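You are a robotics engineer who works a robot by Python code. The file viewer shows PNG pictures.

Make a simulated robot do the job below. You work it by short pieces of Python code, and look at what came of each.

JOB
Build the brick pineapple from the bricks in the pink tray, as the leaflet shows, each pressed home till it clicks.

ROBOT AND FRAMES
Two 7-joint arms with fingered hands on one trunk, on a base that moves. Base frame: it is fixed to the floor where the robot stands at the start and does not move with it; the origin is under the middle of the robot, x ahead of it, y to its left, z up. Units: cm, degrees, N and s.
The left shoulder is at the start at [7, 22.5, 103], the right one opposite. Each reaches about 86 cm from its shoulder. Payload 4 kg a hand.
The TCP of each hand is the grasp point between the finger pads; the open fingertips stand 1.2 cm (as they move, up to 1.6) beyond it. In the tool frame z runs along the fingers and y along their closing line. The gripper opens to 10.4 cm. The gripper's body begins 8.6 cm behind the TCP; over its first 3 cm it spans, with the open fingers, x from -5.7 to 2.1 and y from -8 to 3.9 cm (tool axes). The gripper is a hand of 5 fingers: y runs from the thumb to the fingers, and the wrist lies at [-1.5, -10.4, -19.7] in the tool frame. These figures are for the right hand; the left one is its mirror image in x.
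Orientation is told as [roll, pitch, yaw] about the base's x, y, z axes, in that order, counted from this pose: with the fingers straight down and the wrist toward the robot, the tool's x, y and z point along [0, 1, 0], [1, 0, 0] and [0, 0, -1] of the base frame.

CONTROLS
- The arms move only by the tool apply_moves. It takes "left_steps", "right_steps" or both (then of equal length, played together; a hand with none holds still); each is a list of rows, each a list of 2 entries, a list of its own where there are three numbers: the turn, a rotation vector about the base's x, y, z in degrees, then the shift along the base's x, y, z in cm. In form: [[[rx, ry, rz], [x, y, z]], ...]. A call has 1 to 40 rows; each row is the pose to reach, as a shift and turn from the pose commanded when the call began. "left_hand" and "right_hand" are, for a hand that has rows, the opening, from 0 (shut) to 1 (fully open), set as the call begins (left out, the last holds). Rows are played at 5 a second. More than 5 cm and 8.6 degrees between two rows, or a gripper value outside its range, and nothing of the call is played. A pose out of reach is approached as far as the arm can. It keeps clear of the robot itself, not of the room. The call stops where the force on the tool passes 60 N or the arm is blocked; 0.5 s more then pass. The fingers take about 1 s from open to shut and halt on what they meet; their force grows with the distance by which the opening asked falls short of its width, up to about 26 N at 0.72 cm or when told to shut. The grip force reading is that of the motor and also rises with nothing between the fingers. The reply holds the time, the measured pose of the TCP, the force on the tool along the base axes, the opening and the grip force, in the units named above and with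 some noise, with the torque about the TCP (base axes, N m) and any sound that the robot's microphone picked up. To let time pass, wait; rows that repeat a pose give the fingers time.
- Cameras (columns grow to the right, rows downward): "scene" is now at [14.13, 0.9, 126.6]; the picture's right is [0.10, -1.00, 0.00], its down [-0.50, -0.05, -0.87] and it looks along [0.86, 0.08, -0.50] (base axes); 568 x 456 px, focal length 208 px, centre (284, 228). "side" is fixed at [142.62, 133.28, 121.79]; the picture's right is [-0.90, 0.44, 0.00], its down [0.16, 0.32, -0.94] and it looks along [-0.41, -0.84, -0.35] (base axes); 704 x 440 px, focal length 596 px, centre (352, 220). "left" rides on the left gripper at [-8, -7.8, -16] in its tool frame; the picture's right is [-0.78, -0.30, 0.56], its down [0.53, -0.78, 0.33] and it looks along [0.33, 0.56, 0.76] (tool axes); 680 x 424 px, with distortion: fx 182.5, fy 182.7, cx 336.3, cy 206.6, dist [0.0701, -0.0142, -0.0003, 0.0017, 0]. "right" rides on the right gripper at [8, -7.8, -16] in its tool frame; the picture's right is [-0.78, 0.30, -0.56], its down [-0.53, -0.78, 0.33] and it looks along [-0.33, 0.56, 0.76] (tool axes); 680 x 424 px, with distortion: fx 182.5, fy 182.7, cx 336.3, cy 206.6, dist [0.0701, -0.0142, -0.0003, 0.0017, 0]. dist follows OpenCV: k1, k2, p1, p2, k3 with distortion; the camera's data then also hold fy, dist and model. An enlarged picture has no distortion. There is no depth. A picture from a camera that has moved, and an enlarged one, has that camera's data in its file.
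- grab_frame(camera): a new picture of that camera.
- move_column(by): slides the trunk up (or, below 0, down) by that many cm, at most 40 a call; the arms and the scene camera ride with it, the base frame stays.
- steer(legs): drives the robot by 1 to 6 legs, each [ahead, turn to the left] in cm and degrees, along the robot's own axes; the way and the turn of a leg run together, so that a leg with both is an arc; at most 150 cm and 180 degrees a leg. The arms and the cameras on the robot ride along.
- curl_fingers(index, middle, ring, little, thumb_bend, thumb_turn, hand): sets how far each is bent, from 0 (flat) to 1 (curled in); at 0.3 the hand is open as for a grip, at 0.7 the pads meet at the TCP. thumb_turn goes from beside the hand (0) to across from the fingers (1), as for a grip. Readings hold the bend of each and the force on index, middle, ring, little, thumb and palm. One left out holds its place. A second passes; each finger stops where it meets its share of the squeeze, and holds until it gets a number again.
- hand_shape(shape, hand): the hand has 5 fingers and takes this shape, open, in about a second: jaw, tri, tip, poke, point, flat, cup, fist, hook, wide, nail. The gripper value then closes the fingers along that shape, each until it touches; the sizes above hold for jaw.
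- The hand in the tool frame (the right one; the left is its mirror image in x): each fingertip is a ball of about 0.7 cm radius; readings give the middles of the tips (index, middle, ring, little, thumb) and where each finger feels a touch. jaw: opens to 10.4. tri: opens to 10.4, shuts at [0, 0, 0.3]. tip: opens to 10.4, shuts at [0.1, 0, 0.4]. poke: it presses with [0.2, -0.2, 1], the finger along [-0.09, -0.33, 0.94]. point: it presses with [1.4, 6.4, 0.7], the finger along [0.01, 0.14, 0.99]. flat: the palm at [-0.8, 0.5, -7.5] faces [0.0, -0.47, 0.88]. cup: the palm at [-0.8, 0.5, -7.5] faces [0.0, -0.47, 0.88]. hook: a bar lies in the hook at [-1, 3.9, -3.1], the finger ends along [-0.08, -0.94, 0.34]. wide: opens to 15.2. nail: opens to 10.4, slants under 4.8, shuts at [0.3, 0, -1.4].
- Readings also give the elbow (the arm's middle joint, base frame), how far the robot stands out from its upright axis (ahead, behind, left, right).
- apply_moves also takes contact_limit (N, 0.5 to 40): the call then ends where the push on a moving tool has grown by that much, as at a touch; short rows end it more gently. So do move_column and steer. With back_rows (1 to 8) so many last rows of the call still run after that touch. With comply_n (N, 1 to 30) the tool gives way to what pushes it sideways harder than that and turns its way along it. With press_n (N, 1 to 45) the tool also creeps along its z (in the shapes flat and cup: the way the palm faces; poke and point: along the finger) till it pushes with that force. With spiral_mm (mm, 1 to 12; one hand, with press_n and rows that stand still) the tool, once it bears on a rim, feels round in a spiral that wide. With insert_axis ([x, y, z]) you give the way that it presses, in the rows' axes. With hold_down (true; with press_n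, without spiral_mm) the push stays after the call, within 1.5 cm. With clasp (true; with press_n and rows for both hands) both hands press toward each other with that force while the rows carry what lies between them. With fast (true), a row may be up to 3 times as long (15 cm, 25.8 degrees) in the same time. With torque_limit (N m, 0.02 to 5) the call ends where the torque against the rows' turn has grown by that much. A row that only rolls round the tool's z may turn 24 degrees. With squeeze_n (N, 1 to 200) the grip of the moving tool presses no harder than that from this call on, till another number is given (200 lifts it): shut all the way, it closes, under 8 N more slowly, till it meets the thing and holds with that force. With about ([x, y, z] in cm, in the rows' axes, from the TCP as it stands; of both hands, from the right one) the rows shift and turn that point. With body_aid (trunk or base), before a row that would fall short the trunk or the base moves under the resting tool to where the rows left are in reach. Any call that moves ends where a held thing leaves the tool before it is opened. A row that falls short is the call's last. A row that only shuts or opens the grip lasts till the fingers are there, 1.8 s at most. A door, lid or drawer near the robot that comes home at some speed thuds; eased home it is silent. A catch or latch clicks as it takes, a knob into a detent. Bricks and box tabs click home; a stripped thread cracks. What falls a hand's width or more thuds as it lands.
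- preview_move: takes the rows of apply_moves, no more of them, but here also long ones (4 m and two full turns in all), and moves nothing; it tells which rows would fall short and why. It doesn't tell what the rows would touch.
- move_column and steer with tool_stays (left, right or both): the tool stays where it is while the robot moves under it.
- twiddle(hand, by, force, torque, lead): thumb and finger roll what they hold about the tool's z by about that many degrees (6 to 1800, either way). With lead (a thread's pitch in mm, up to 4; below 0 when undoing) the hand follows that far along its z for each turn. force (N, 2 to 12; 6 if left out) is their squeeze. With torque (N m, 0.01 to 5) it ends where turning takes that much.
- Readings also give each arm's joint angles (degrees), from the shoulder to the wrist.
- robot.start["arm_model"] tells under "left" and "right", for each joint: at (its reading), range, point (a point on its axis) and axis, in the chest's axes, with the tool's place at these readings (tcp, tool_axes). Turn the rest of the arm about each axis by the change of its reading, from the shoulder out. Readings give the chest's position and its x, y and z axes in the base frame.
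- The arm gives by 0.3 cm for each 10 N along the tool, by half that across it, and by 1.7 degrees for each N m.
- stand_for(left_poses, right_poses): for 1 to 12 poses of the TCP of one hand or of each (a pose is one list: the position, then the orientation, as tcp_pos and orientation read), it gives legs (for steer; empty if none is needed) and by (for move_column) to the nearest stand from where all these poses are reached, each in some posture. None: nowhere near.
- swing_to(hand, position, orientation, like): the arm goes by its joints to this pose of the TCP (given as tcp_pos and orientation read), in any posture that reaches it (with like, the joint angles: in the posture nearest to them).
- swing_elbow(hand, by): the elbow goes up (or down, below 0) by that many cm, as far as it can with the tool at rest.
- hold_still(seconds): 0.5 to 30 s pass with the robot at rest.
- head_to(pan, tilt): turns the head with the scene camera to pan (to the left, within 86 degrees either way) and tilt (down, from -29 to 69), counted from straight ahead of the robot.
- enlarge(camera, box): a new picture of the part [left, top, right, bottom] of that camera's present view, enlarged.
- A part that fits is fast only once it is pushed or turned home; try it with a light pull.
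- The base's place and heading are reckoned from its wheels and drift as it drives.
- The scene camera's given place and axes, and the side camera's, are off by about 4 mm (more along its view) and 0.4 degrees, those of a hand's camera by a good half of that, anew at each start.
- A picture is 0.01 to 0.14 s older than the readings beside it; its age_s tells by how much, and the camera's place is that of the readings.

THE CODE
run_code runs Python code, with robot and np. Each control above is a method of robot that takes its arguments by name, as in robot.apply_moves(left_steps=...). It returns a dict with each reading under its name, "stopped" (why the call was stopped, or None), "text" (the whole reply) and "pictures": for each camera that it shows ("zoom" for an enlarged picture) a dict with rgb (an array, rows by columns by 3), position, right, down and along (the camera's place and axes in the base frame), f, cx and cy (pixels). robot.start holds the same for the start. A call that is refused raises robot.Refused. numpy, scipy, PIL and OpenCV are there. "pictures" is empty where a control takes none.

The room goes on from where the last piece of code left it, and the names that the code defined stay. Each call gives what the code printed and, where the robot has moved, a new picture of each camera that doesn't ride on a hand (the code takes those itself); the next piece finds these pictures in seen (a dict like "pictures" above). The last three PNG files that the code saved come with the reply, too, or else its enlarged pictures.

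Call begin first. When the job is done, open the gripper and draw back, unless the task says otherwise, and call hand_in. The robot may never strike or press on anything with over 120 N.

Request:
begin()

```text
The code runs in /workdir/runs/start0.
t: 0.0
left_tcp_pos: [42.96, 56.07, 95.82]
left_orientation: [0.1, 0.0, 0.0]
left_contact_force: [0.3, 0.5, -0.1]
left_wrist_torque: [0.02, 0.04, 0.0]
left_width: 10.37
left_gripper_force: 0.0
left_shape: jaw
left_bend: [0.3, 0.3, 0.3, 0.3, 0.3, 0.97]
left_finger forces: [0.0, 0.0, 0.0, 0.0, 0.0, 0.1]
left_fingertips: [[-0.64, 5.78, 0.26], [1.0, 5.86, 0.37], [2.84, 6.03, 0.04], [4.35, 5.71, -1.89], [0.04, -5.87, 0.25]]
left_joint angles: [-2.6, 76.2, 40.8, 97.8, 79.6, -91.8, -1.3]
left_elbow: [8.04, 54.72, 96.24]
right_tcp_pos: [47.35, -23.97, 95.59]
right_orientation: [0.0, 0.0, 0.0]
right_contact_force: [-0.2, 0.3, -0.3]
right_wrist_torque: [-0.02, 0.02, 0.04]
right_width: 10.33
right_gripper_force: 0.0
right_shape: jaw
right_bend: [0.3, 0.3, 0.3, 0.3, 0.3, 0.97]
right_finger forces: [0.1, 0.1, 0.0, 0.1, 0.0, 0.1]
right_fingertips: [[0.58, 5.83, 0.31], [-1.08, 5.87, 0.43], [-2.82, 5.94, -0.02], [-4.38, 5.68, -1.98], [-0.09, -5.92, 0.23]]
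right_joint angles: [61.9, 46.8, -27.4, 126.4, 59.5, -115.1, 49.3]
right_elbow: [28.64, -45.71, 93.42]
trunk travel left (down, up): [-52.5, 41.5]
robot x, y, heading: [-0.25, -0.02, -0.2]
stands out: [54.9, 27.0, 62.5, 53.9]
chest position: [0.13, -0.02, 103.01]
chest axes: [[1.0, 0.0, -0.0001], [0.0, 1.0, -0.0001], [0.0001, 0.0001, 1.0]]
head pan, tilt: [5.5, 29.9]
at 0 s; pictures: scene, side
```

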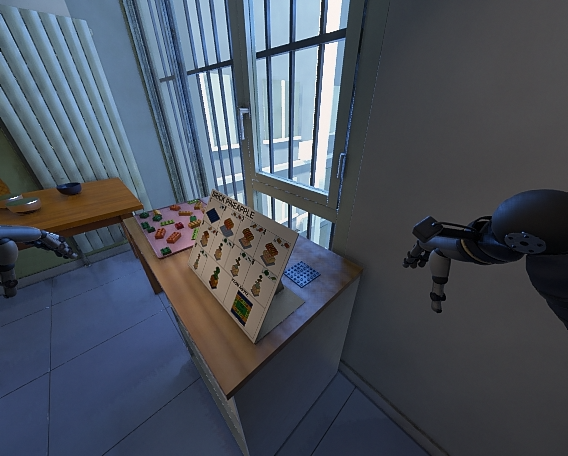

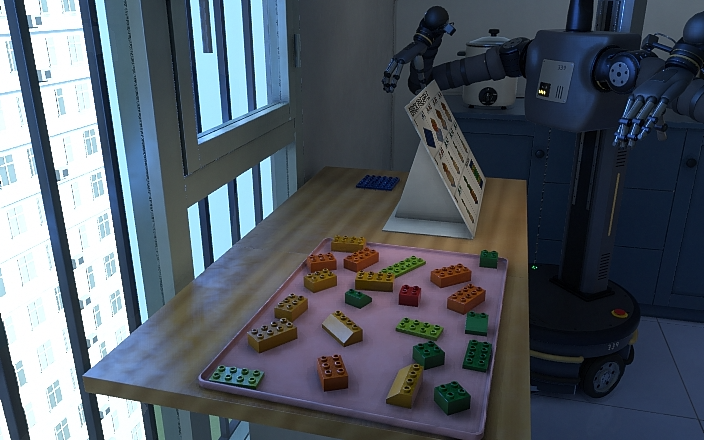

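```python
import json, time
from PIL import Image
print(robot.start.keys())
print(robot.start['arm_model'])
def save(p, name):
    Image.fromarray(np.asarray(p['rgb']).astype(np.uint8)).save(name)
r=robot.enlarge(camera='scene', box=[180,180,310,350])
print(r['text'])
z=r['pictures']['zoom']; print({k:v for k,v in z.items() if k!='rgb'}, z['rgb'].shape)
save(z,'a.png')
r=robot.enlarge(camera='side', box=[190,220,520,440])
save(r['pictures']['zoom'],'b.png')
r=robot.enlarge(camera='side', box=[330,70,510,250])
save(r['pictures']['zoom'],'c.png')
```

```text
dict_keys(['stopped', 'text', 't', 'left_tcp_pos', 'left_orientation', 'left_contact_force', 'left_wrist_torque', 'left_width', 'left_gripper_force', 'left_shape', 'left_bend', 'left_finger forces', 'left_fingertips', 'left_joint angles', 'left_elbow', 'right_tcp_pos', 'right_orientation', 'right_contact_force', 'right_wrist_torque', 'right_width', 'right_gripper_force', 'right_shape', 'right_bend', 'right_finger forces', 'right_fingertips', 'right_joint angles', 'right_elbow', 'trunk travel left (down, up)', 'robot x, y, heading', 'stands out', 'chest position', 'chest axes', 'head pan, tilt', 'pictures', 'arm_model'])
{'left': {'at': [-2.63, 76.2, 40.85, 97.82, 79.56, -91.81, -1.29], 'range': [[-66.0, 170.0], [-23.0, 147.0], [-147.0, 147.0], [2.0, 144.0], [-164.0, 164.0], [-115.0, 115.0], [-172.0, 172.0]], 'point': [[6.99, 15.49, 0.01], [6.99, 22.49, 0.01], [6.88, 32.1, -2.35], [8.2, 54.85, -6.65], [16.12, 57.04, -0.74], [32.54, 57.51, 12.47], [35.85, 57.51, 8.08]], 'axis': [[0.0, -1.0, -0.0001], [0.9989, 0.0, -0.0458], [0.0109, -0.9712, 0.2381], [0.6197, -0.1803, -0.7639], [-0.779, -0.0223, -0.6266], [0.0179, -0.9998, 0.0134], [-0.6019, -0.0001, 0.7986]], 'slides': [False, False, False, False, False, False, False],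 'tcp': [42.98, 56.01, -7.26], 'tool_axes': [[0.0001, 1.0, 0.0001], [1.0, -0.0001, 0.0001], [0.0001, 0.0001, -1.0]]}, 'right': {'at': [61.89, 46.78, -27.43, 126.44, 59.55, -115.13, 49.32], 'range': [[-66.0, 170.0], [-23.0, 147.0], [-147.0, 147.0], [2.0, 144.0], [-164.0, 164.0], [-115.0, 115.0], [-172.0, 172.0]], 'point': [[6.99, -15.51, 0.01], [6.99, -22.51, 0.0], [12.97, -29.72, -3.19], [28.35, -45.93, -9.4], [32.31, -39.91, -2.28], [36.86, -25.44, 12.35], [40.17, -25.44, 7.96]], 'axis': [[0.0, -1.0, -0.0001], [-0.4711, 0.0001, -0.8821], [0.6041, -0.7286, -0.3227], [-0.3535, -0.608, 0.7109], [0.2157, 0.6865, 0.6944], [0.6055, -0.6519, 0.4565], [0.602, 0.0, -0.7985]], 'slides': [False, False, False, False, False, False, False], 'tcp': [47.31, -23.94, -7.37], 'tool_axes': [[0.0001, 1.0, 0.0001], [1.0, -0.0001, 0.0002], [0.0002, 0.0001, -1.0]]}}
2.68 times; it has an f, cx and cy of its own
{'position': array([ 14.13,   0.9 , 126.6 ]), 'right': array([ 9.630e-02, -9.954e-01,  1.000e-04]), 'down': array([-0.4969, -0.0482, -0.8665]), 'along': array([ 0.8624,  0.0834, -0.4992]), 'f': 558.7, 'cx': 388.6, 'cy': 128.8, 'age_s': 0.11} (456, 568, 3)
at 0 s; pictures: a.png, b.png, c.png
```

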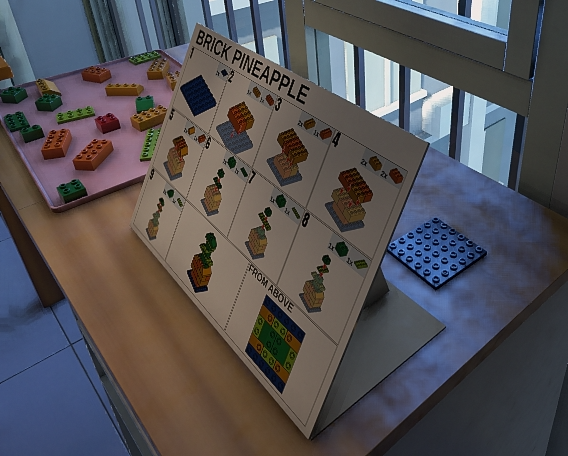

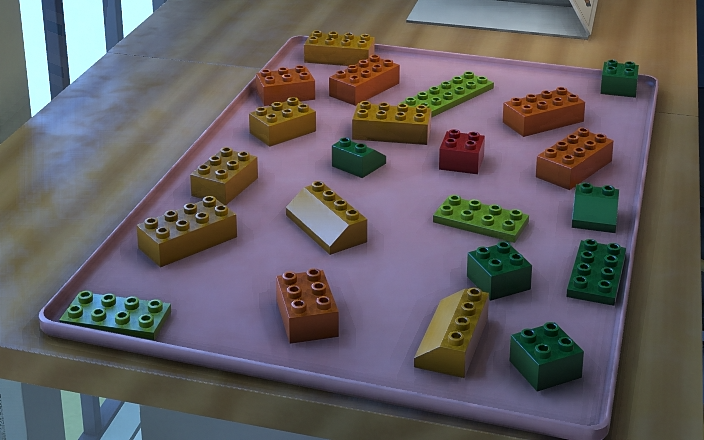

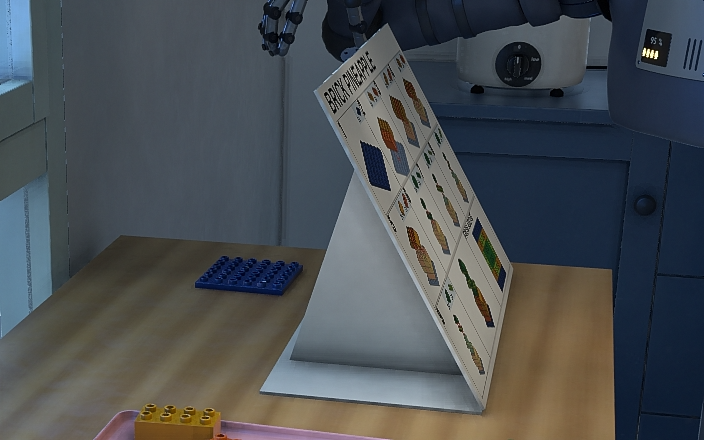

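```python
import cv2
def zoom(cam, box):
    r=robot.enlarge(camera=cam, box=list(map(float,box)))
    return r['pictures']['zoom']
z1=zoom('scene',[185,185,280,261]); save(z1,'a.png')
z2=zoom('scene',[215,215,310,291]); save(z2,'b.png')
z3=zoom('scene',[185,240,280,316]); save(z3,'c.png')
```

```text
at 0 s; pictures: a.png, b.png, c.png
```

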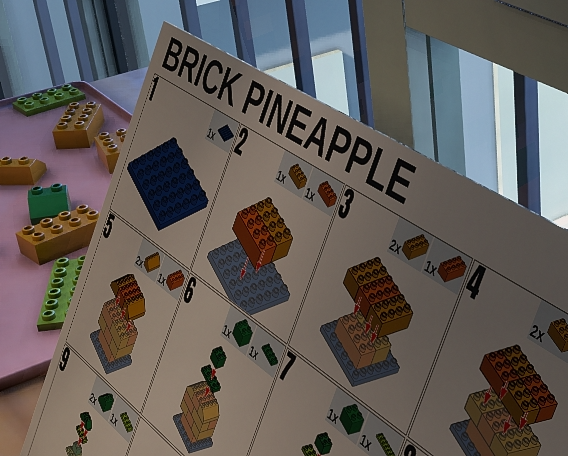

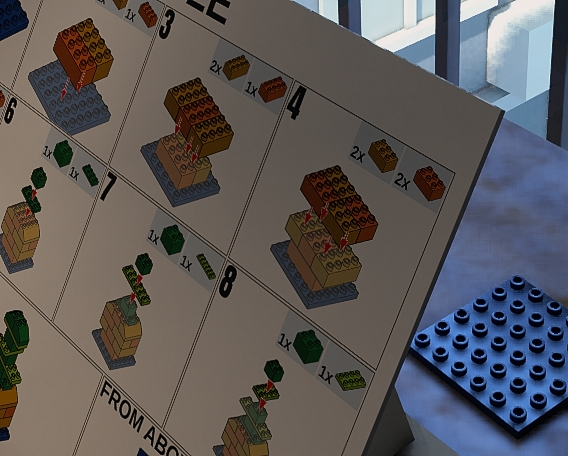

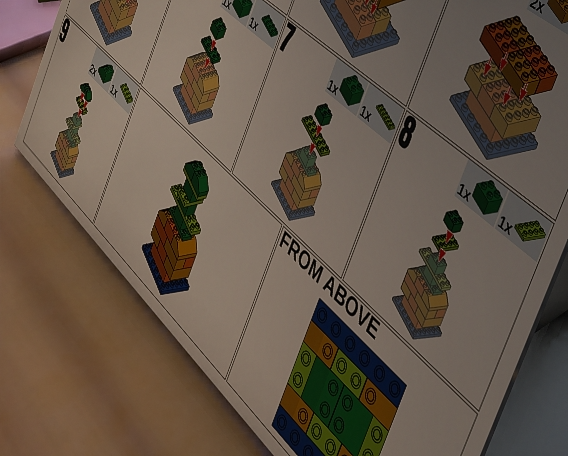

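```python
def ray(p,u,v):
    if 'dist' in p and p['dist'] is not None and np.any(np.array(p['dist'])!=0):
        K=np.array([[p['f'],0,p['cx']],[0,p.get('fy',p['f']),p['cy']],[0,0,1.]])
        x,y=cv2.undistortPointsIter(np.array([[[u,v]]],float),K,np.array(p['dist'],float),None,None,(3,100,1e-10))[0,0]
    else:
        x=(u-p['cx'])/p['f']; y=(v-p['cy'])/p.get('fy',p['f'])
    d=np.array(p['right'])*x+np.array(p['down'])*y+np.array(p['along'])
    return np.array(p['position'],float), d/np.linalg.norm(d)
def tri(*obs):
    A=np.zeros((3,3));b=np.zeros(3); rs=[]
    for p,u,v in obs:
        o,d=ray(p,u,v); M=np.eye(3)-np.outer(d,d);A+=M;b+=M@o; rs.append((o,M))
    X=np.linalg.solve(A,b)
    return X,[round(float(np.linalg.norm(M@(X-o))),2) for o,M in rs]
def onz(p,u,v,z):
    o,d=ray(p,u,v); return o+d*(z-o[2])/d[2]
def proj(p,X):
    X=np.atleast_2d(np.array(X,float))-np.array(p['position'])
    c=np.stack([X@np.array(p['right']),X@np.array(p['down']),X@np.array(p['along'])],1)
    if 'dist' in p and p['dist'] is not None and np.any(np.array(p['dist'])!=0):
        K=np.array([[p['f'],0,p['cx']],[0,p.get('fy',p['f']),p['cy']],[0,0,1.]])
        return cv2.projectPoints(c.reshape(-1,1,3),np.zeros(3),np.zeros(3),K,np.array(p['dist'],float))[0].reshape(-1,2)
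    return np.stack([p['cx']+p['f']*c[:,0]/c[:,2],p['cy']+p.get('fy',p['f'])*c[:,1]/c[:,2]],1)
np.set_printoptions(precision=2,suppress=True,linewidth=150)
S0=robot.start['pictures']['scene']; D0=robot.start['pictures']['side']
print({k:v for k,v in D0.items() if k!='rgb'})
for n,a,b in [('plate',(302,274),(378,182)),('corner near',(227,398),(527,181)),('corner wall',(363,266),(325,168)),('leaf topL',(212,189),(404,108)),('leaf topR',(298,233),(434,80)),('leaf botR',(254,343),(486,179)),('leaf botL',(189,266),(473,238)),('green',(166,251),(489,258))]:
    print(n,tri((S0,*a),(D0,*b)))
```

```text
{'position': array([142.62, 133.28, 121.79]), 'right': array([-0.9 ,  0.44,  0.  ]), 'down': array([ 0.16,  0.32, -0.94]), 'along': array([-0.41, -0.84, -0.35]), 'f': 596.4, 'cx': 352.0, 'cy': 220.0, 'age_s': 0.111}
plate (array([69.87,  0.08, 75.69]), [0.29, 0.29])
corner near (array([32.26, 14.8 , 74.82]), [0.47, 0.47])
corner wall (array([ 75.91, -22.01,  75.29]), [0.94, 0.94])
leaf topL (array([ 82.5 ,  33.38, 101.46]), [0.17, 0.17])
leaf topR (array([ 54.78,   1.76, 101.62]), [0.3, 0.3])
leaf botR (array([43.48, 11.5 , 76.05]), [0.4, 0.4])
leaf botL (array([70.67, 42.32, 75.28]), [0.3, 0.3])
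green (array([76.6 , 54.66, 76.96]), [0.39, 0.39])
at 0 s; pictures: none, as the robot has not moved
```

```python
def grab(cam):
    return robot.grab_frame(camera=cam)['pictures'][cam]
L=grab('left'); R=grab('right'); save(L,'a.png'); save(R,'b.png')
print({k:v for k,v in L.items() if k!='rgb'})
```

```text
{'position': array([ 35.14,  48.07, 111.81]), 'right': array([-0.3 , -0.78, -0.56]), 'down': array([-0.78,  0.54, -0.33]), 'along': array([ 0.56,  0.33, -0.76]), 'f': 182.5, 'cx': 336.3, 'cy': 206.6, 'fy': 182.7, 'dist': array([ 0.07, -0.01, -0.  ,  0.  ,  0.  ]), 'model': 'radial', 'age_s': 0.136}
at 0 s; pictures: a.png, b.png
```

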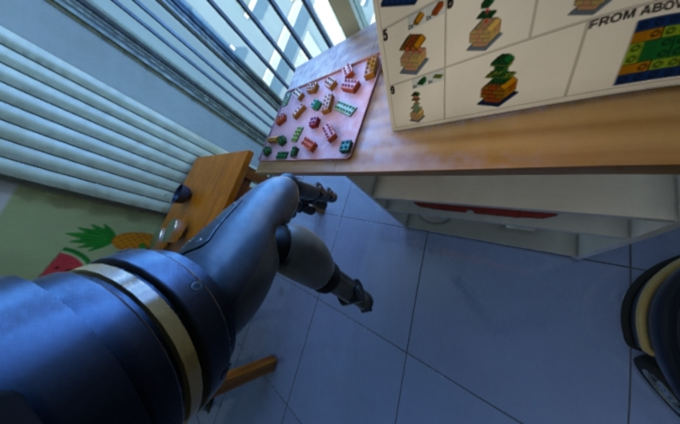

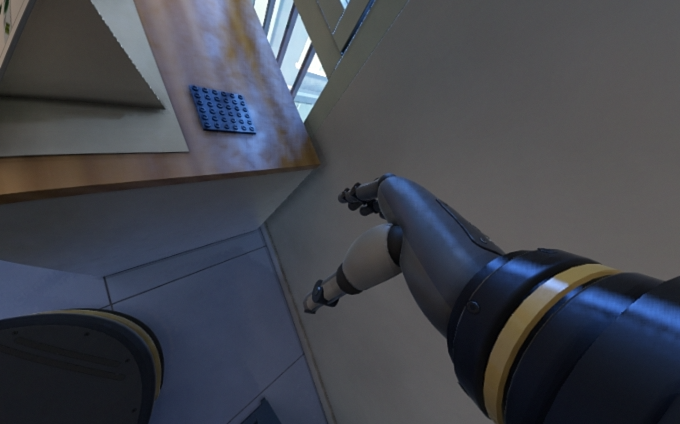

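```python
ims=[]
for pan,tilt in [(80,40),(40,45),(-40,45),(-85,40)]:
    r=robot.head_to(pan=pan,tilt=tilt); p=grab('scene'); ims.append(p)
Image.fromarray(np.vstack([np.hstack([ims[0]['rgb'],ims[1]['rgb']]),np.hstack([ims[2]['rgb'],ims[3]['rgb']])])).save('a.png')
r=robot.head_to(pan=20,tilt=35); print(r['text'])
look0=ims
```

```text
t: 9.0
left_tcp_pos: [42.96, 56.07, 95.82]
left_orientation: [0.1, 0.0, 0.0]
left_contact_force: [-0.1, 0.1, 0.1]
left_wrist_torque: [0.02, 0.02, 0.02]
left_width: 10.37
left_gripper_force: 0.2
left_shape: jaw
left_bend: [0.3, 0.3, 0.3, 0.3, 0.3, 0.97]
left_finger forces: [0.0, 0.1, 0.1, 0.0, 0.0, 0.1]
left_fingertips: [[-0.64, 5.78, 0.26], [1.0, 5.86, 0.37], [2.84, 6.03, 0.04], [4.35, 5.71, -1.89], [0.04, -5.87, 0.25]]
left_joint angles: [-2.6, 76.2, 40.8, 97.8, 79.6, -91.8, -1.3]
left_elbow: [8.04, 54.72, 96.24]
right_tcp_pos: [47.35, -23.97, 95.59]
right_orientation: [0.0, 0.0, 0.0]
right_contact_force: [0.7, 0.1, 1.3]
right_wrist_torque: [0.02, 0.02, -0.01]
right_width: 10.33
right_gripper_force: 0.1
right_shape: jaw
right_bend: [0.3, 0.3, 0.3, 0.3, 0.3, 0.97]
right_finger forces: [0.0, 0.0, 0.1, 0.0, 0.1, 0.1]
right_fingertips: [[0.58, 5.83, 0.31], [-1.08, 5.87, 0.43], [-2.82, 5.94, -0.02], [-4.38, 5.68, -1.98], [-0.09, -5.92, 0.23]]
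right_joint angles: [61.9, 46.8, -27.4, 126.4, 59.5, -115.1, 49.3]
right_elbow: [28.64, -45.71, 93.42]
trunk travel left (down, up): [-52.5, 41.5]
robot x, y, heading: [-0.25, -0.02, -0.2]
stands out: [54.9, 27.0, 62.5, 53.9]
chest position: [0.13, -0.02, 103.01]
chest axes: [[1.0, 0.0, -0.0001], [0.0, 1.0, -0.0001], [0.0001, 0.0001, 1.0]]
head pan, tilt: [20.0, 35.0]
at 9 s; pictures: scene, side, a.png
```

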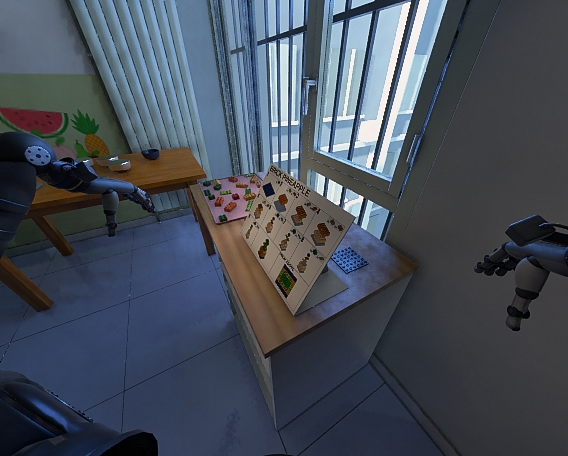

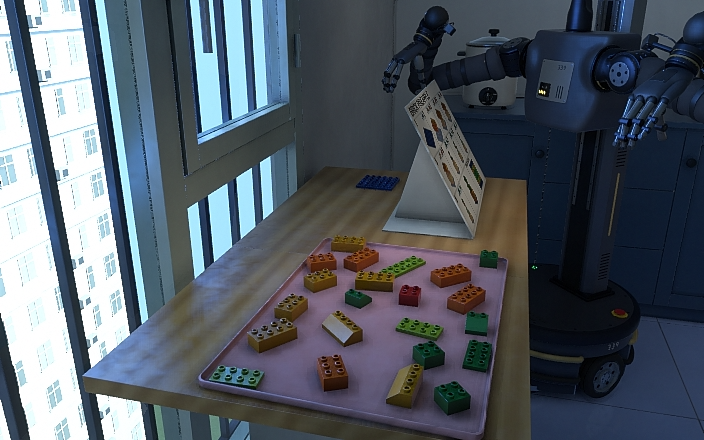

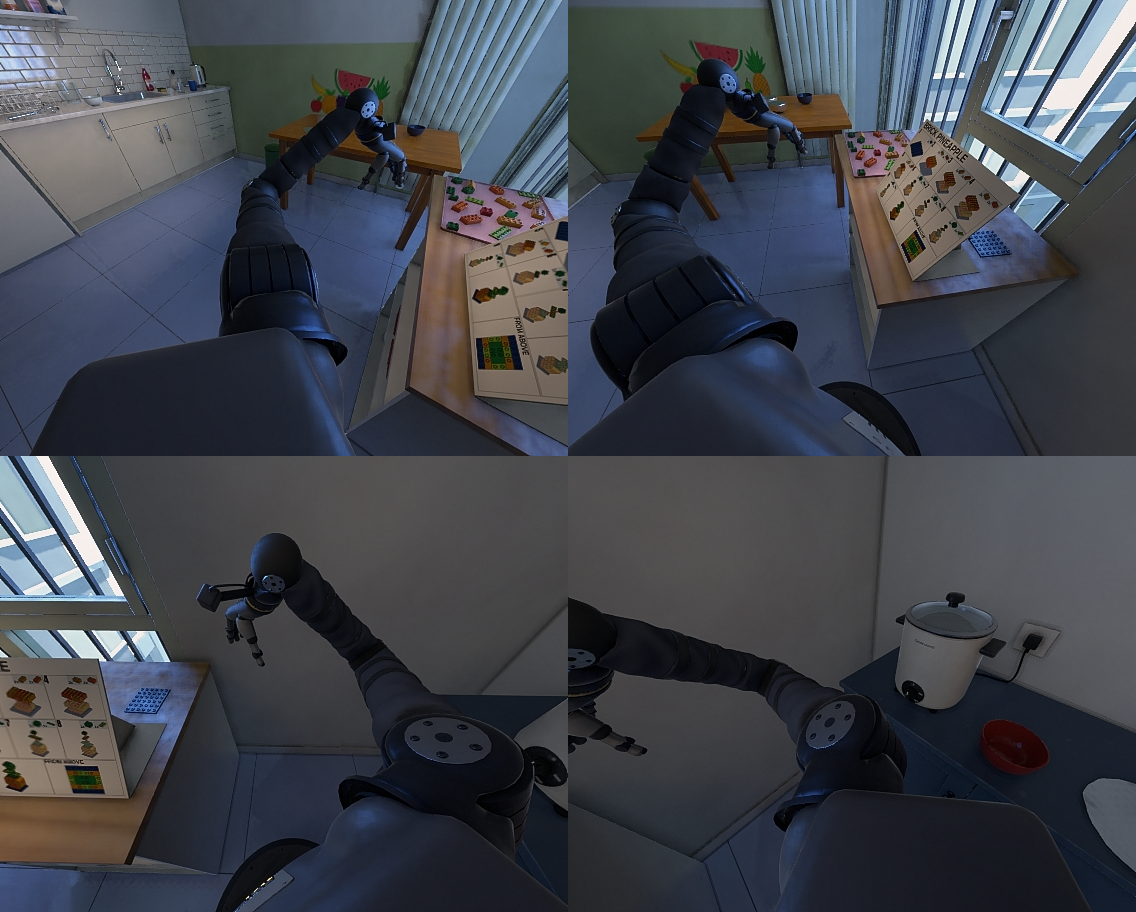

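```python
from scipy.spatial.transform import Rotation as Rot
R0=np.array([[0,1,0],[1,0,0],[0,0,-1.]])
def Rof(rpy): return Rot.from_euler('xyz',rpy,degrees=True).as_matrix()@R0
def rpyof(R): return Rot.from_matrix(R@R0.T).as_euler('xyz',degrees=True)
def RV(v): return Rot.from_rotvec(np.radians(np.array(v,float))).as_matrix()
def rv(R): return np.degrees(Rot.from_matrix(R).as_rotvec())
ST={}
def upd(r):
    for k,v in r.items():
        if k not in('pictures',): ST[k]=v
    return r
upd(r)
def pose(h): return np.array(ST[h+'_tcp_pos'],float), Rof(ST[h+'_orientation'])
def brief(h,r=None):
    s=f"t={ST['t']} {h} pos={np.array(ST[h+'_tcp_pos'])} ori={np.array(ST[h+'_orientation'])} F={np.array(ST[h+'_contact_force'])} T={np.array(ST[h+'_wrist_torque'])} w={ST[h+'_width']} g={ST[h+'_gripper_force']} ff={ST[h+'_finger forces']}"
    if r is not None:
        if r.get('stopped'): s+=' STOP: '+str(r['stopped'])
        for l in r['text'].split('\n'):
            if not l.startswith(('t:','left_','right_','trunk travel','robot x','stands out','chest ','head pan')): s+='\n   | '+l
    print(s)
def rows_to(dp,drv,step=4.0,astep=7.0,nmin=1):
    n=max(nmin,int(np.ceil(np.linalg.norm(dp)/step)),int(np.ceil(np.linalg.norm(drv)/astep)))
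    return [[list(map(float,np.array(drv)*(i+1)/n)),list(map(float,np.array(dp)*(i+1)/n))] for i in range(n)]
def rel(h,dp,drv=(0,0,0),step=4.0,astep=7.0,hand=None,hold=0,quiet=False,**kw):
    rows=rows_to(np.array(dp,float),np.array(drv,float),step,astep)
    rows+= [rows[-1]]*hold
    a={h+'_steps':rows}
    if hand is not None: a[h+'_hand']=float(hand)
    r=upd(robot.apply_moves(**a,**kw))
    if not quiet or r.get('stopped'): brief(h,r)
    return r
def goto(h,p,R=None,**kw):
    p0,Rc=pose(h)
    drv=np.zeros(3) if R is None else rv(R@Rc.T)
    return rel(h,np.array(p,float)-p0,drv,**kw)
def prev(h,p,R=None):
    p0,Rc=pose(h)
    drv=np.zeros(3) if R is None else rv(R@Rc.T)
    r=robot.preview_move(**{h+'_steps':rows_to(np.array(p,float)-p0,drv)})
    print(r['text']); return r
Rt=Rof([0,-10,-55]); cam=np.array([43,38,108.])
pt=cam-Rt@np.array([-8,-7.8,-16]); print(pt)
r=prev('left',pt,Rt); print(r.keys())
```

```text
[55.55 34.02 93.6 ]
every row is in reach
left fingertips at the last pose, as now bent (base frame): [[58.4, 28.9, 94.2], [59.9, 29.8, 94.1], [61.3, 30.7, 94.5], [62.1, 32.1, 96.4], [52.3, 38.7, 92.3]]
dict_keys(['stopped', 'text', 'every row is in reach', 'left fingertips at the last pose, as now bent (base frame)', 'pictures'])
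at 9 s; pictures: scene, side
```

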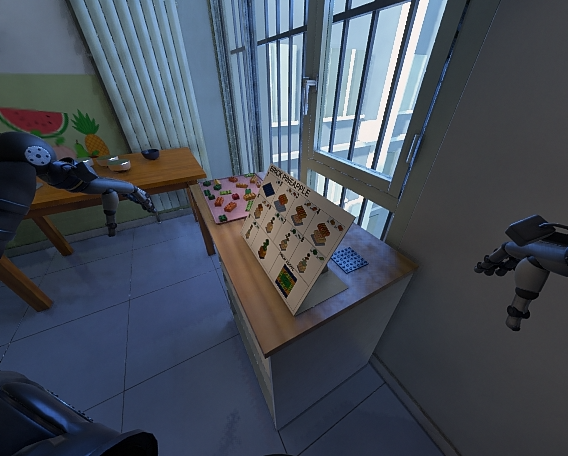

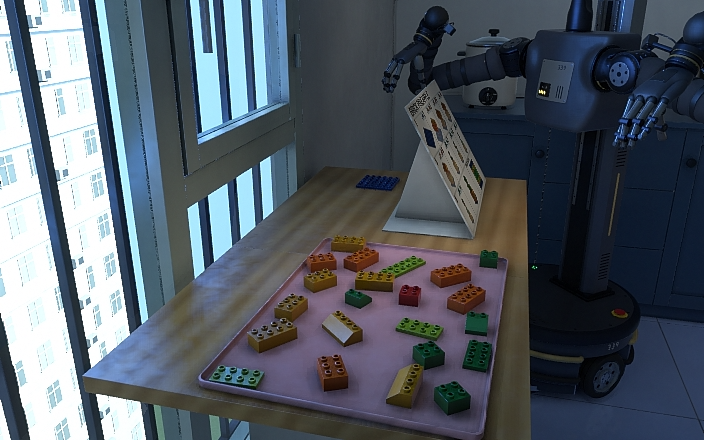

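```python
r=goto('left',pt,Rt)
L=grab('left'); save(L,'a.png')
```

```text
t=11.2 left pos=[55.56 34.07 93.3 ] ori=[  0.1 -10.2 -55.2] F=[ 0.3 -0.5  0.3] T=[ 0.    0.   -0.01] w=10.39 g=0.0 ff=[0.1, 0.0, 0.0, 0.0, 0.0, 0.1]
   | left joints allow a turn about the tool's z of: [110.0, -60.0]
at 11 s; pictures: scene, side, a.png
```

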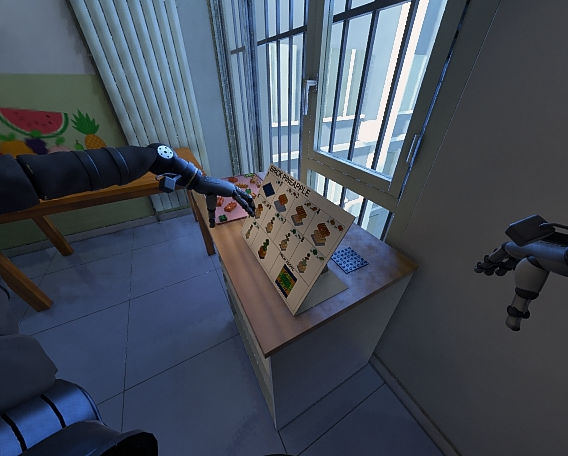

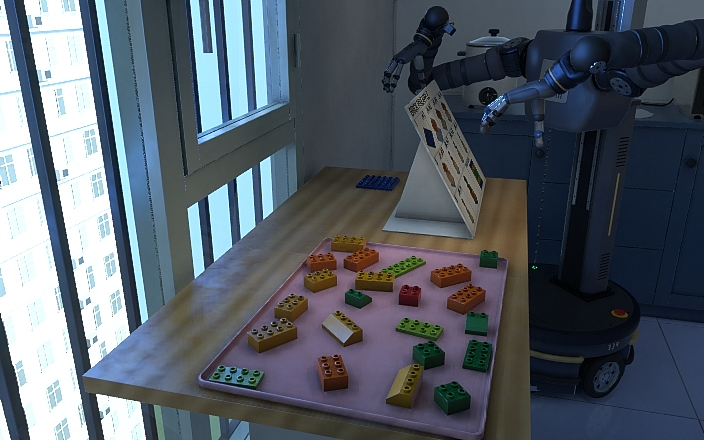

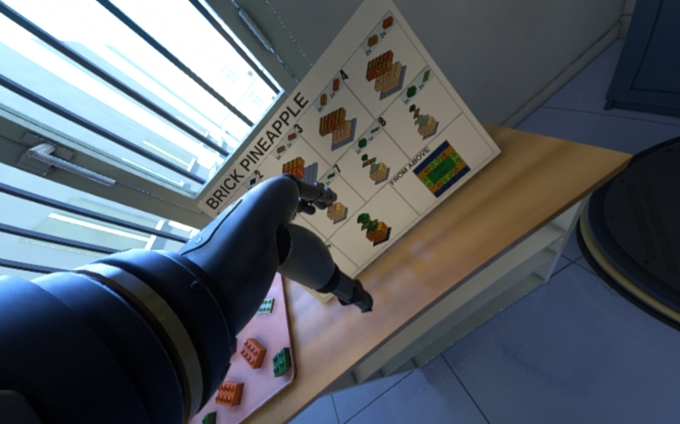

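```python
def rect(p,o,ax,ay,w,h,s):
    xs=(np.arange(int(w*s))+.5)/s; ys=(np.arange(int(h*s))+.5)/s
    X=np.array(o)+xs[None,:,None]*np.array(ax)+ys[:,None,None]*np.array(ay)
    uv=proj(p,X.reshape(-1,3)).reshape(len(ys),len(xs),2).astype(np.float32)
    return cv2.remap(np.asarray(p['rgb']).astype(np.uint8),uv[...,0]-0.5,uv[...,1]-0.5,cv2.INTER_CUBIC)
def zoom_at(cam,p,pts,margin=1.1,minw=None):
    uv=proj(p,pts); lo=uv.min(0); hi=uv.max(0); c=(lo+hi)/2; H,W=p['rgb'].shape[:2]
    sz=(hi-lo)*margin; w=max(sz[0],sz[1]*W/H,minw or W/6); h=w*H/W
    w=min(w,W);h=min(h,H)
    x0=np.clip(c[0]-w/2,0,W-w); y0=np.clip(c[1]-h/2,0,H-h)
    return zoom(cam,[x0,y0,x0+w,y0+h])
LO=np.array([82.5,33.38,101.5]); LX=np.array([54.78-82.5,1.76-33.38,0]); LX/=np.linalg.norm(LX)
LY=np.array([43.48-54.78,11.5-1.76,75.6-101.6]); LY-=LX*(LY@LX); LY/=np.linalg.norm(LY)
def gain(im,pc=97,t=235):
    im=im.astype(float); m=np.percentile(im.reshape(-1,3),pc,axis=0); return np.clip(255*(np.clip(im/m*t/255,0,1))**0.8,0,255).astype(np.uint8)
def panel(cam,p,x0,y0,w,h,s=70):
    o=LO+LX*x0+LY*y0
    z=zoom_at(cam,p,[o,o+LX*w,o+LY*h,o+LX*w+LY*h],1.0)
    return gain(rect(z,o,LX,LY,w,h,s),80,215)
Image.fromarray(panel('left',L,0,0,42,30,28)).save('a.png')
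Image.fromarray(panel('left',L,30.5,3,11,10,90)).save('b.png')
Image.fromarray(panel('left',L,20.5,3,11,10,90)).save('c.png')
```

```text
at 11 s; pictures: a.png, b.png, c.png
```

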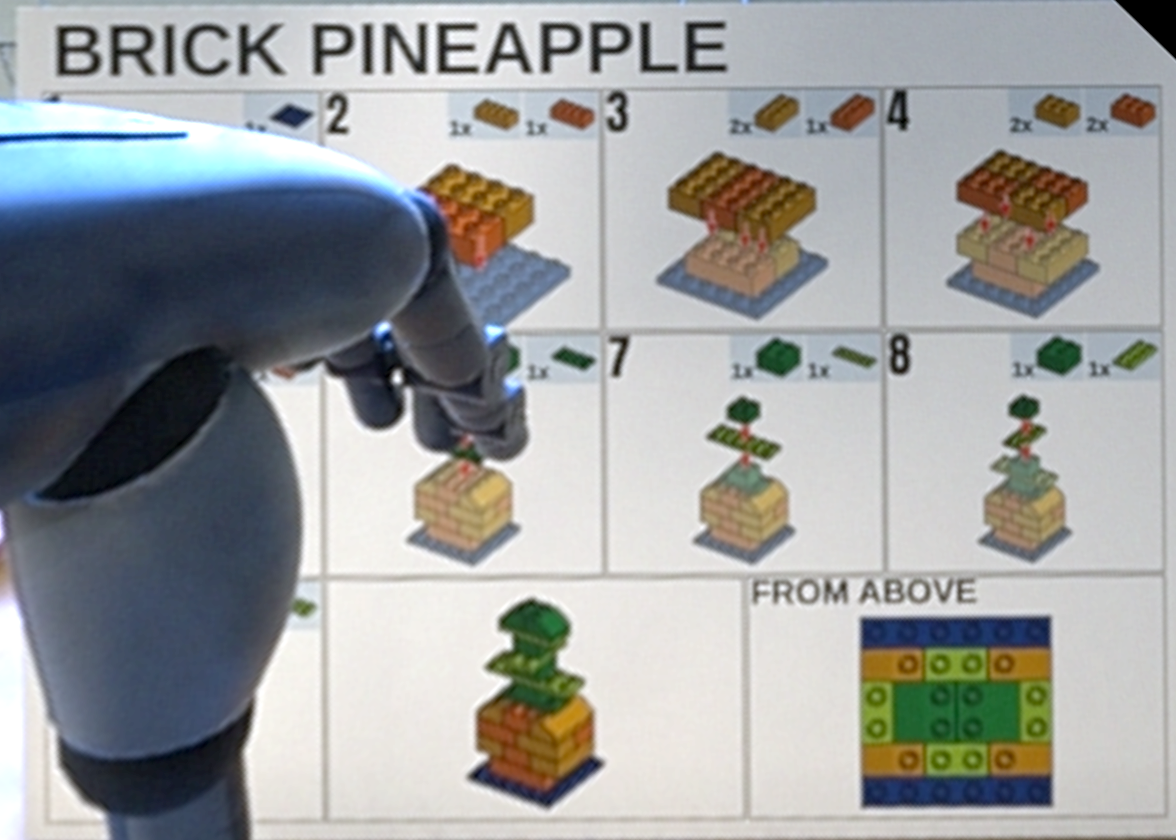

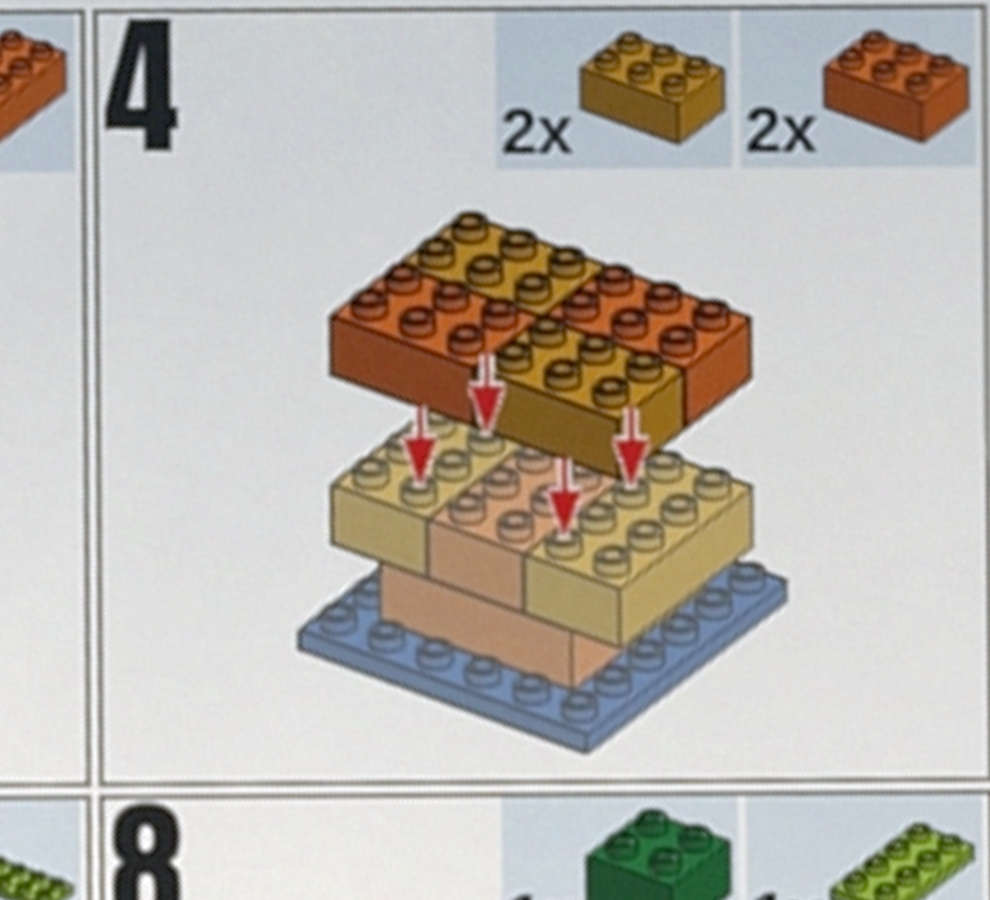

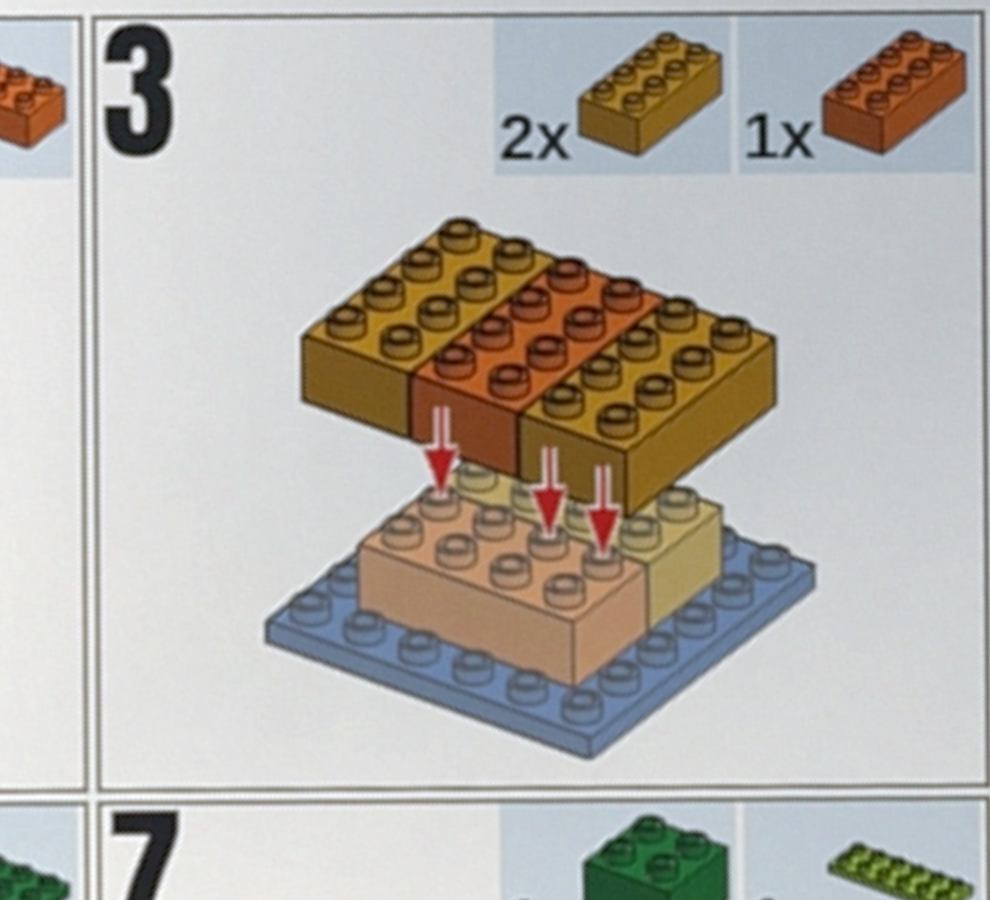

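```python
Image.fromarray(panel('left',L,21,11.5,10.5,9.5,100)).save('a.png')
Image.fromarray(panel('left',L,31,11.5,10.5,9.5,100)).save('b.png')
Image.fromarray(np.hstack([panel('left',L,15,20.5,8,9,100),panel('left',L,30,20.5,8.5,9,100)])).save('c.png')
```

```text
at 11 s; pictures: a.png, b.png, c.png
```

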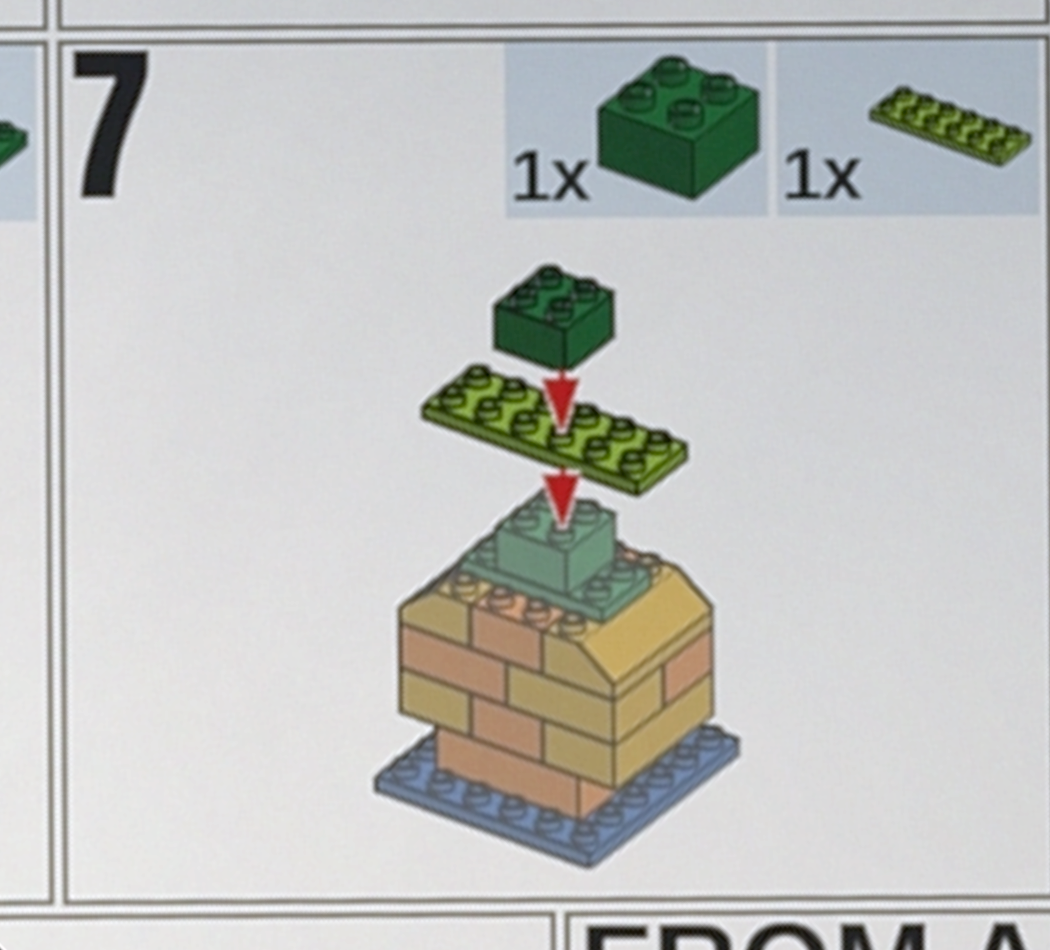

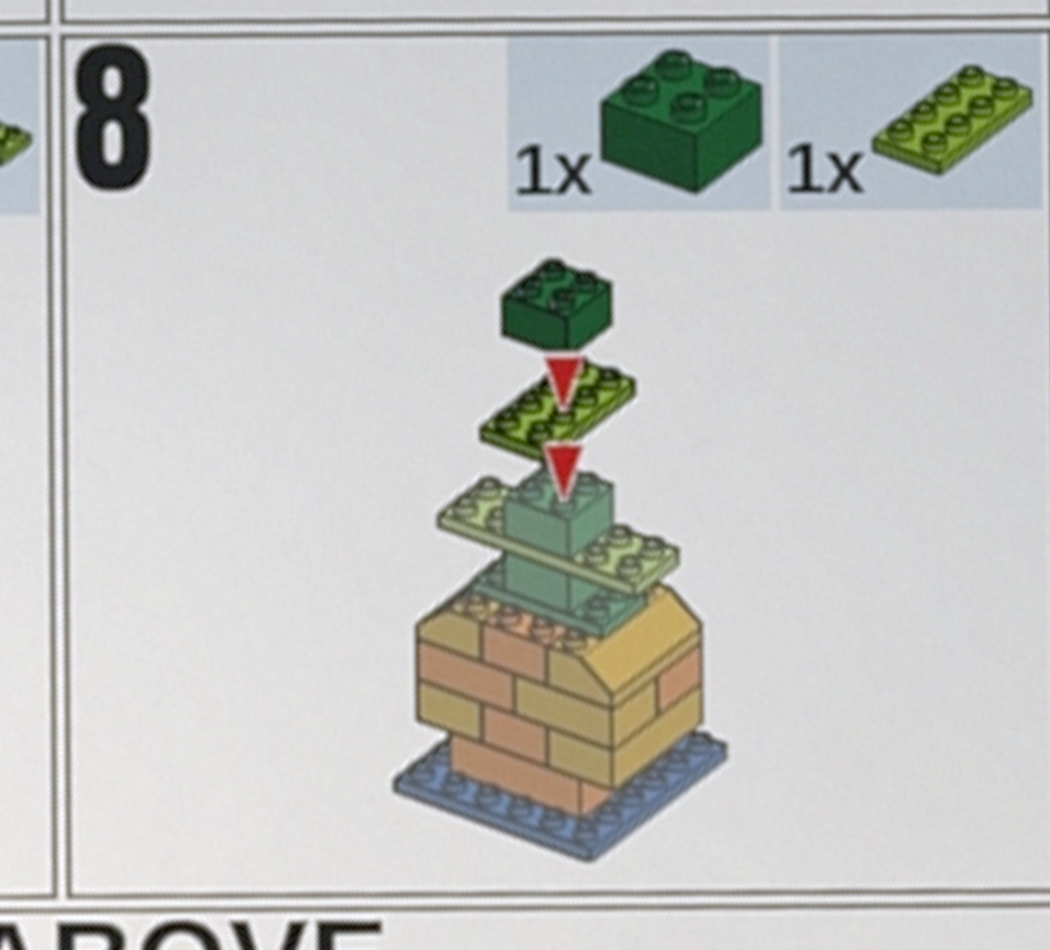

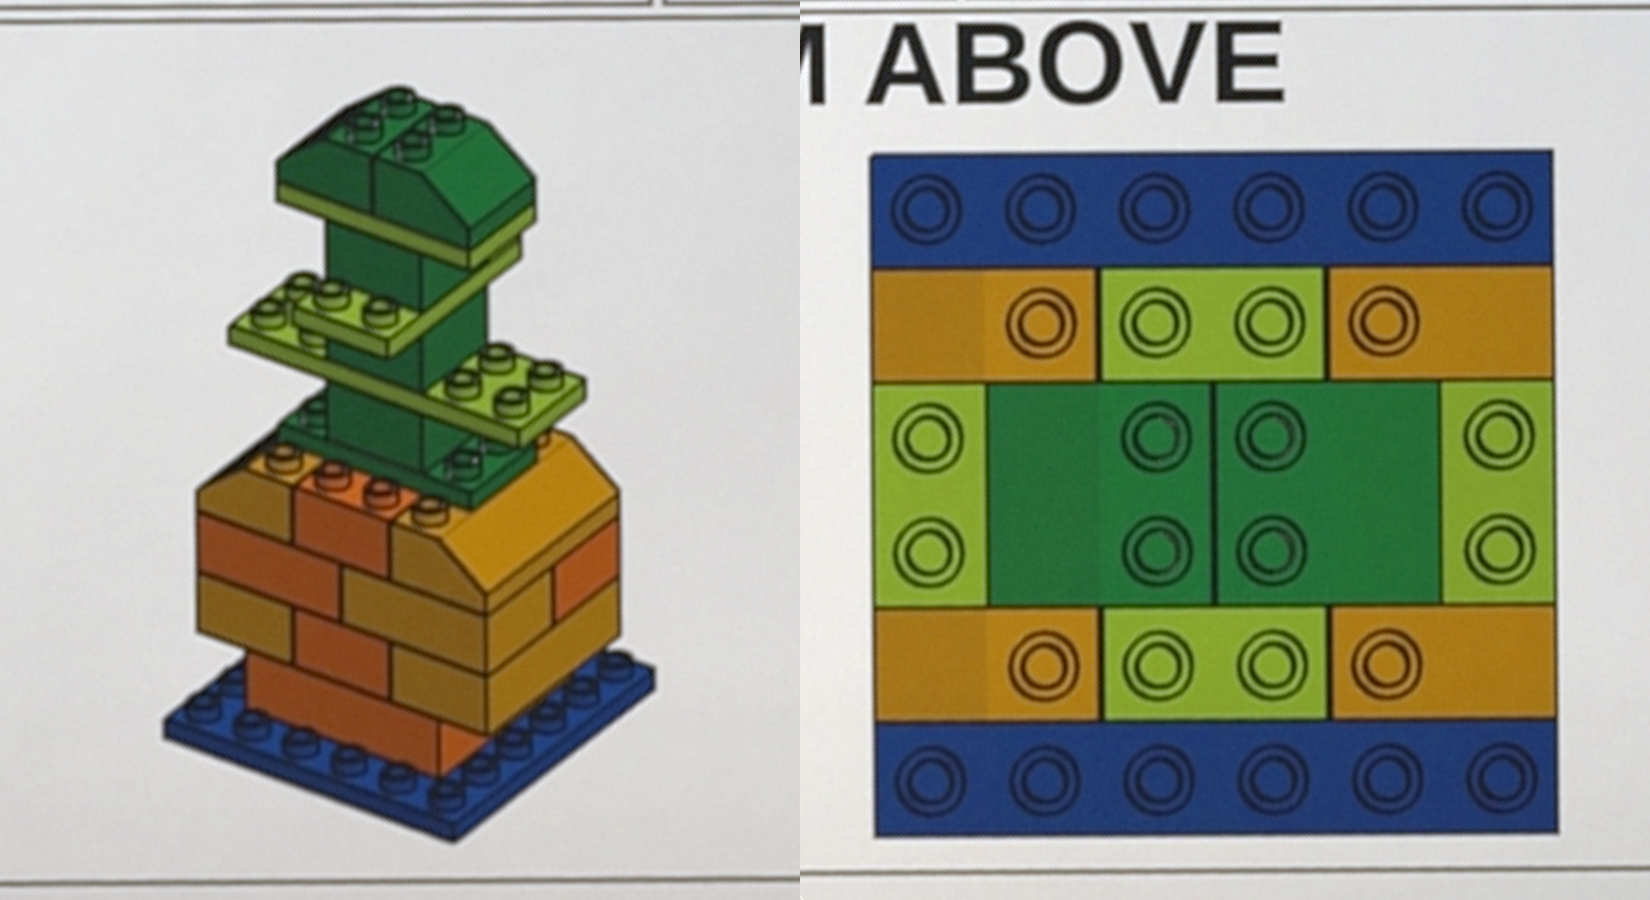

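```python
U=-LX.copy(); Wd=np.array([U[1],-U[0],0]); print(U,Wd)
r=rel('left',U*19-Wd*1)
L=grab('left')
Image.fromarray(np.hstack([panel('left',L,1.5,3,10,9.5,80),panel('left',L,11,3,10.5,9.5,80)])).save('a.png')
Image.fromarray(np.hstack([panel('left',L,1.5,11.5,10,9.5,90),panel('left',L,11,11.5,10.5,9.5,90)])).save('b.png')
Image.fromarray(np.hstack([panel('left',L,1.5,20.3,10,9.5,100),panel('left',L,15,20.3,8,9.5,100)])).save('c.png')
```

```text
[ 0.66  0.75 -0.  ] [ 0.75 -0.66  0.  ]
t=12.6 left pos=[64.29 45.01 93.38] ori=[  0.1 -10.3 -55.2] F=[ 0.1 -0.3 -0.2] T=[ 0.   -0.01  0.  ] w=10.39 g=0.1 ff=[0.0, 0.1, 0.0, 0.1, 0.0, 0.1]
   | left hand out of reach, approached as far as the arm can: row 4 (row 4: joint 1, 5 at its end (1 is at the shoulder); short by 1.1 cm and 0.0 degrees)
   | left joints allow a turn about the tool's z of: [0.0, -80.0]
at 13 s; pictures: scene, side, a.png, b.png, c.png
```

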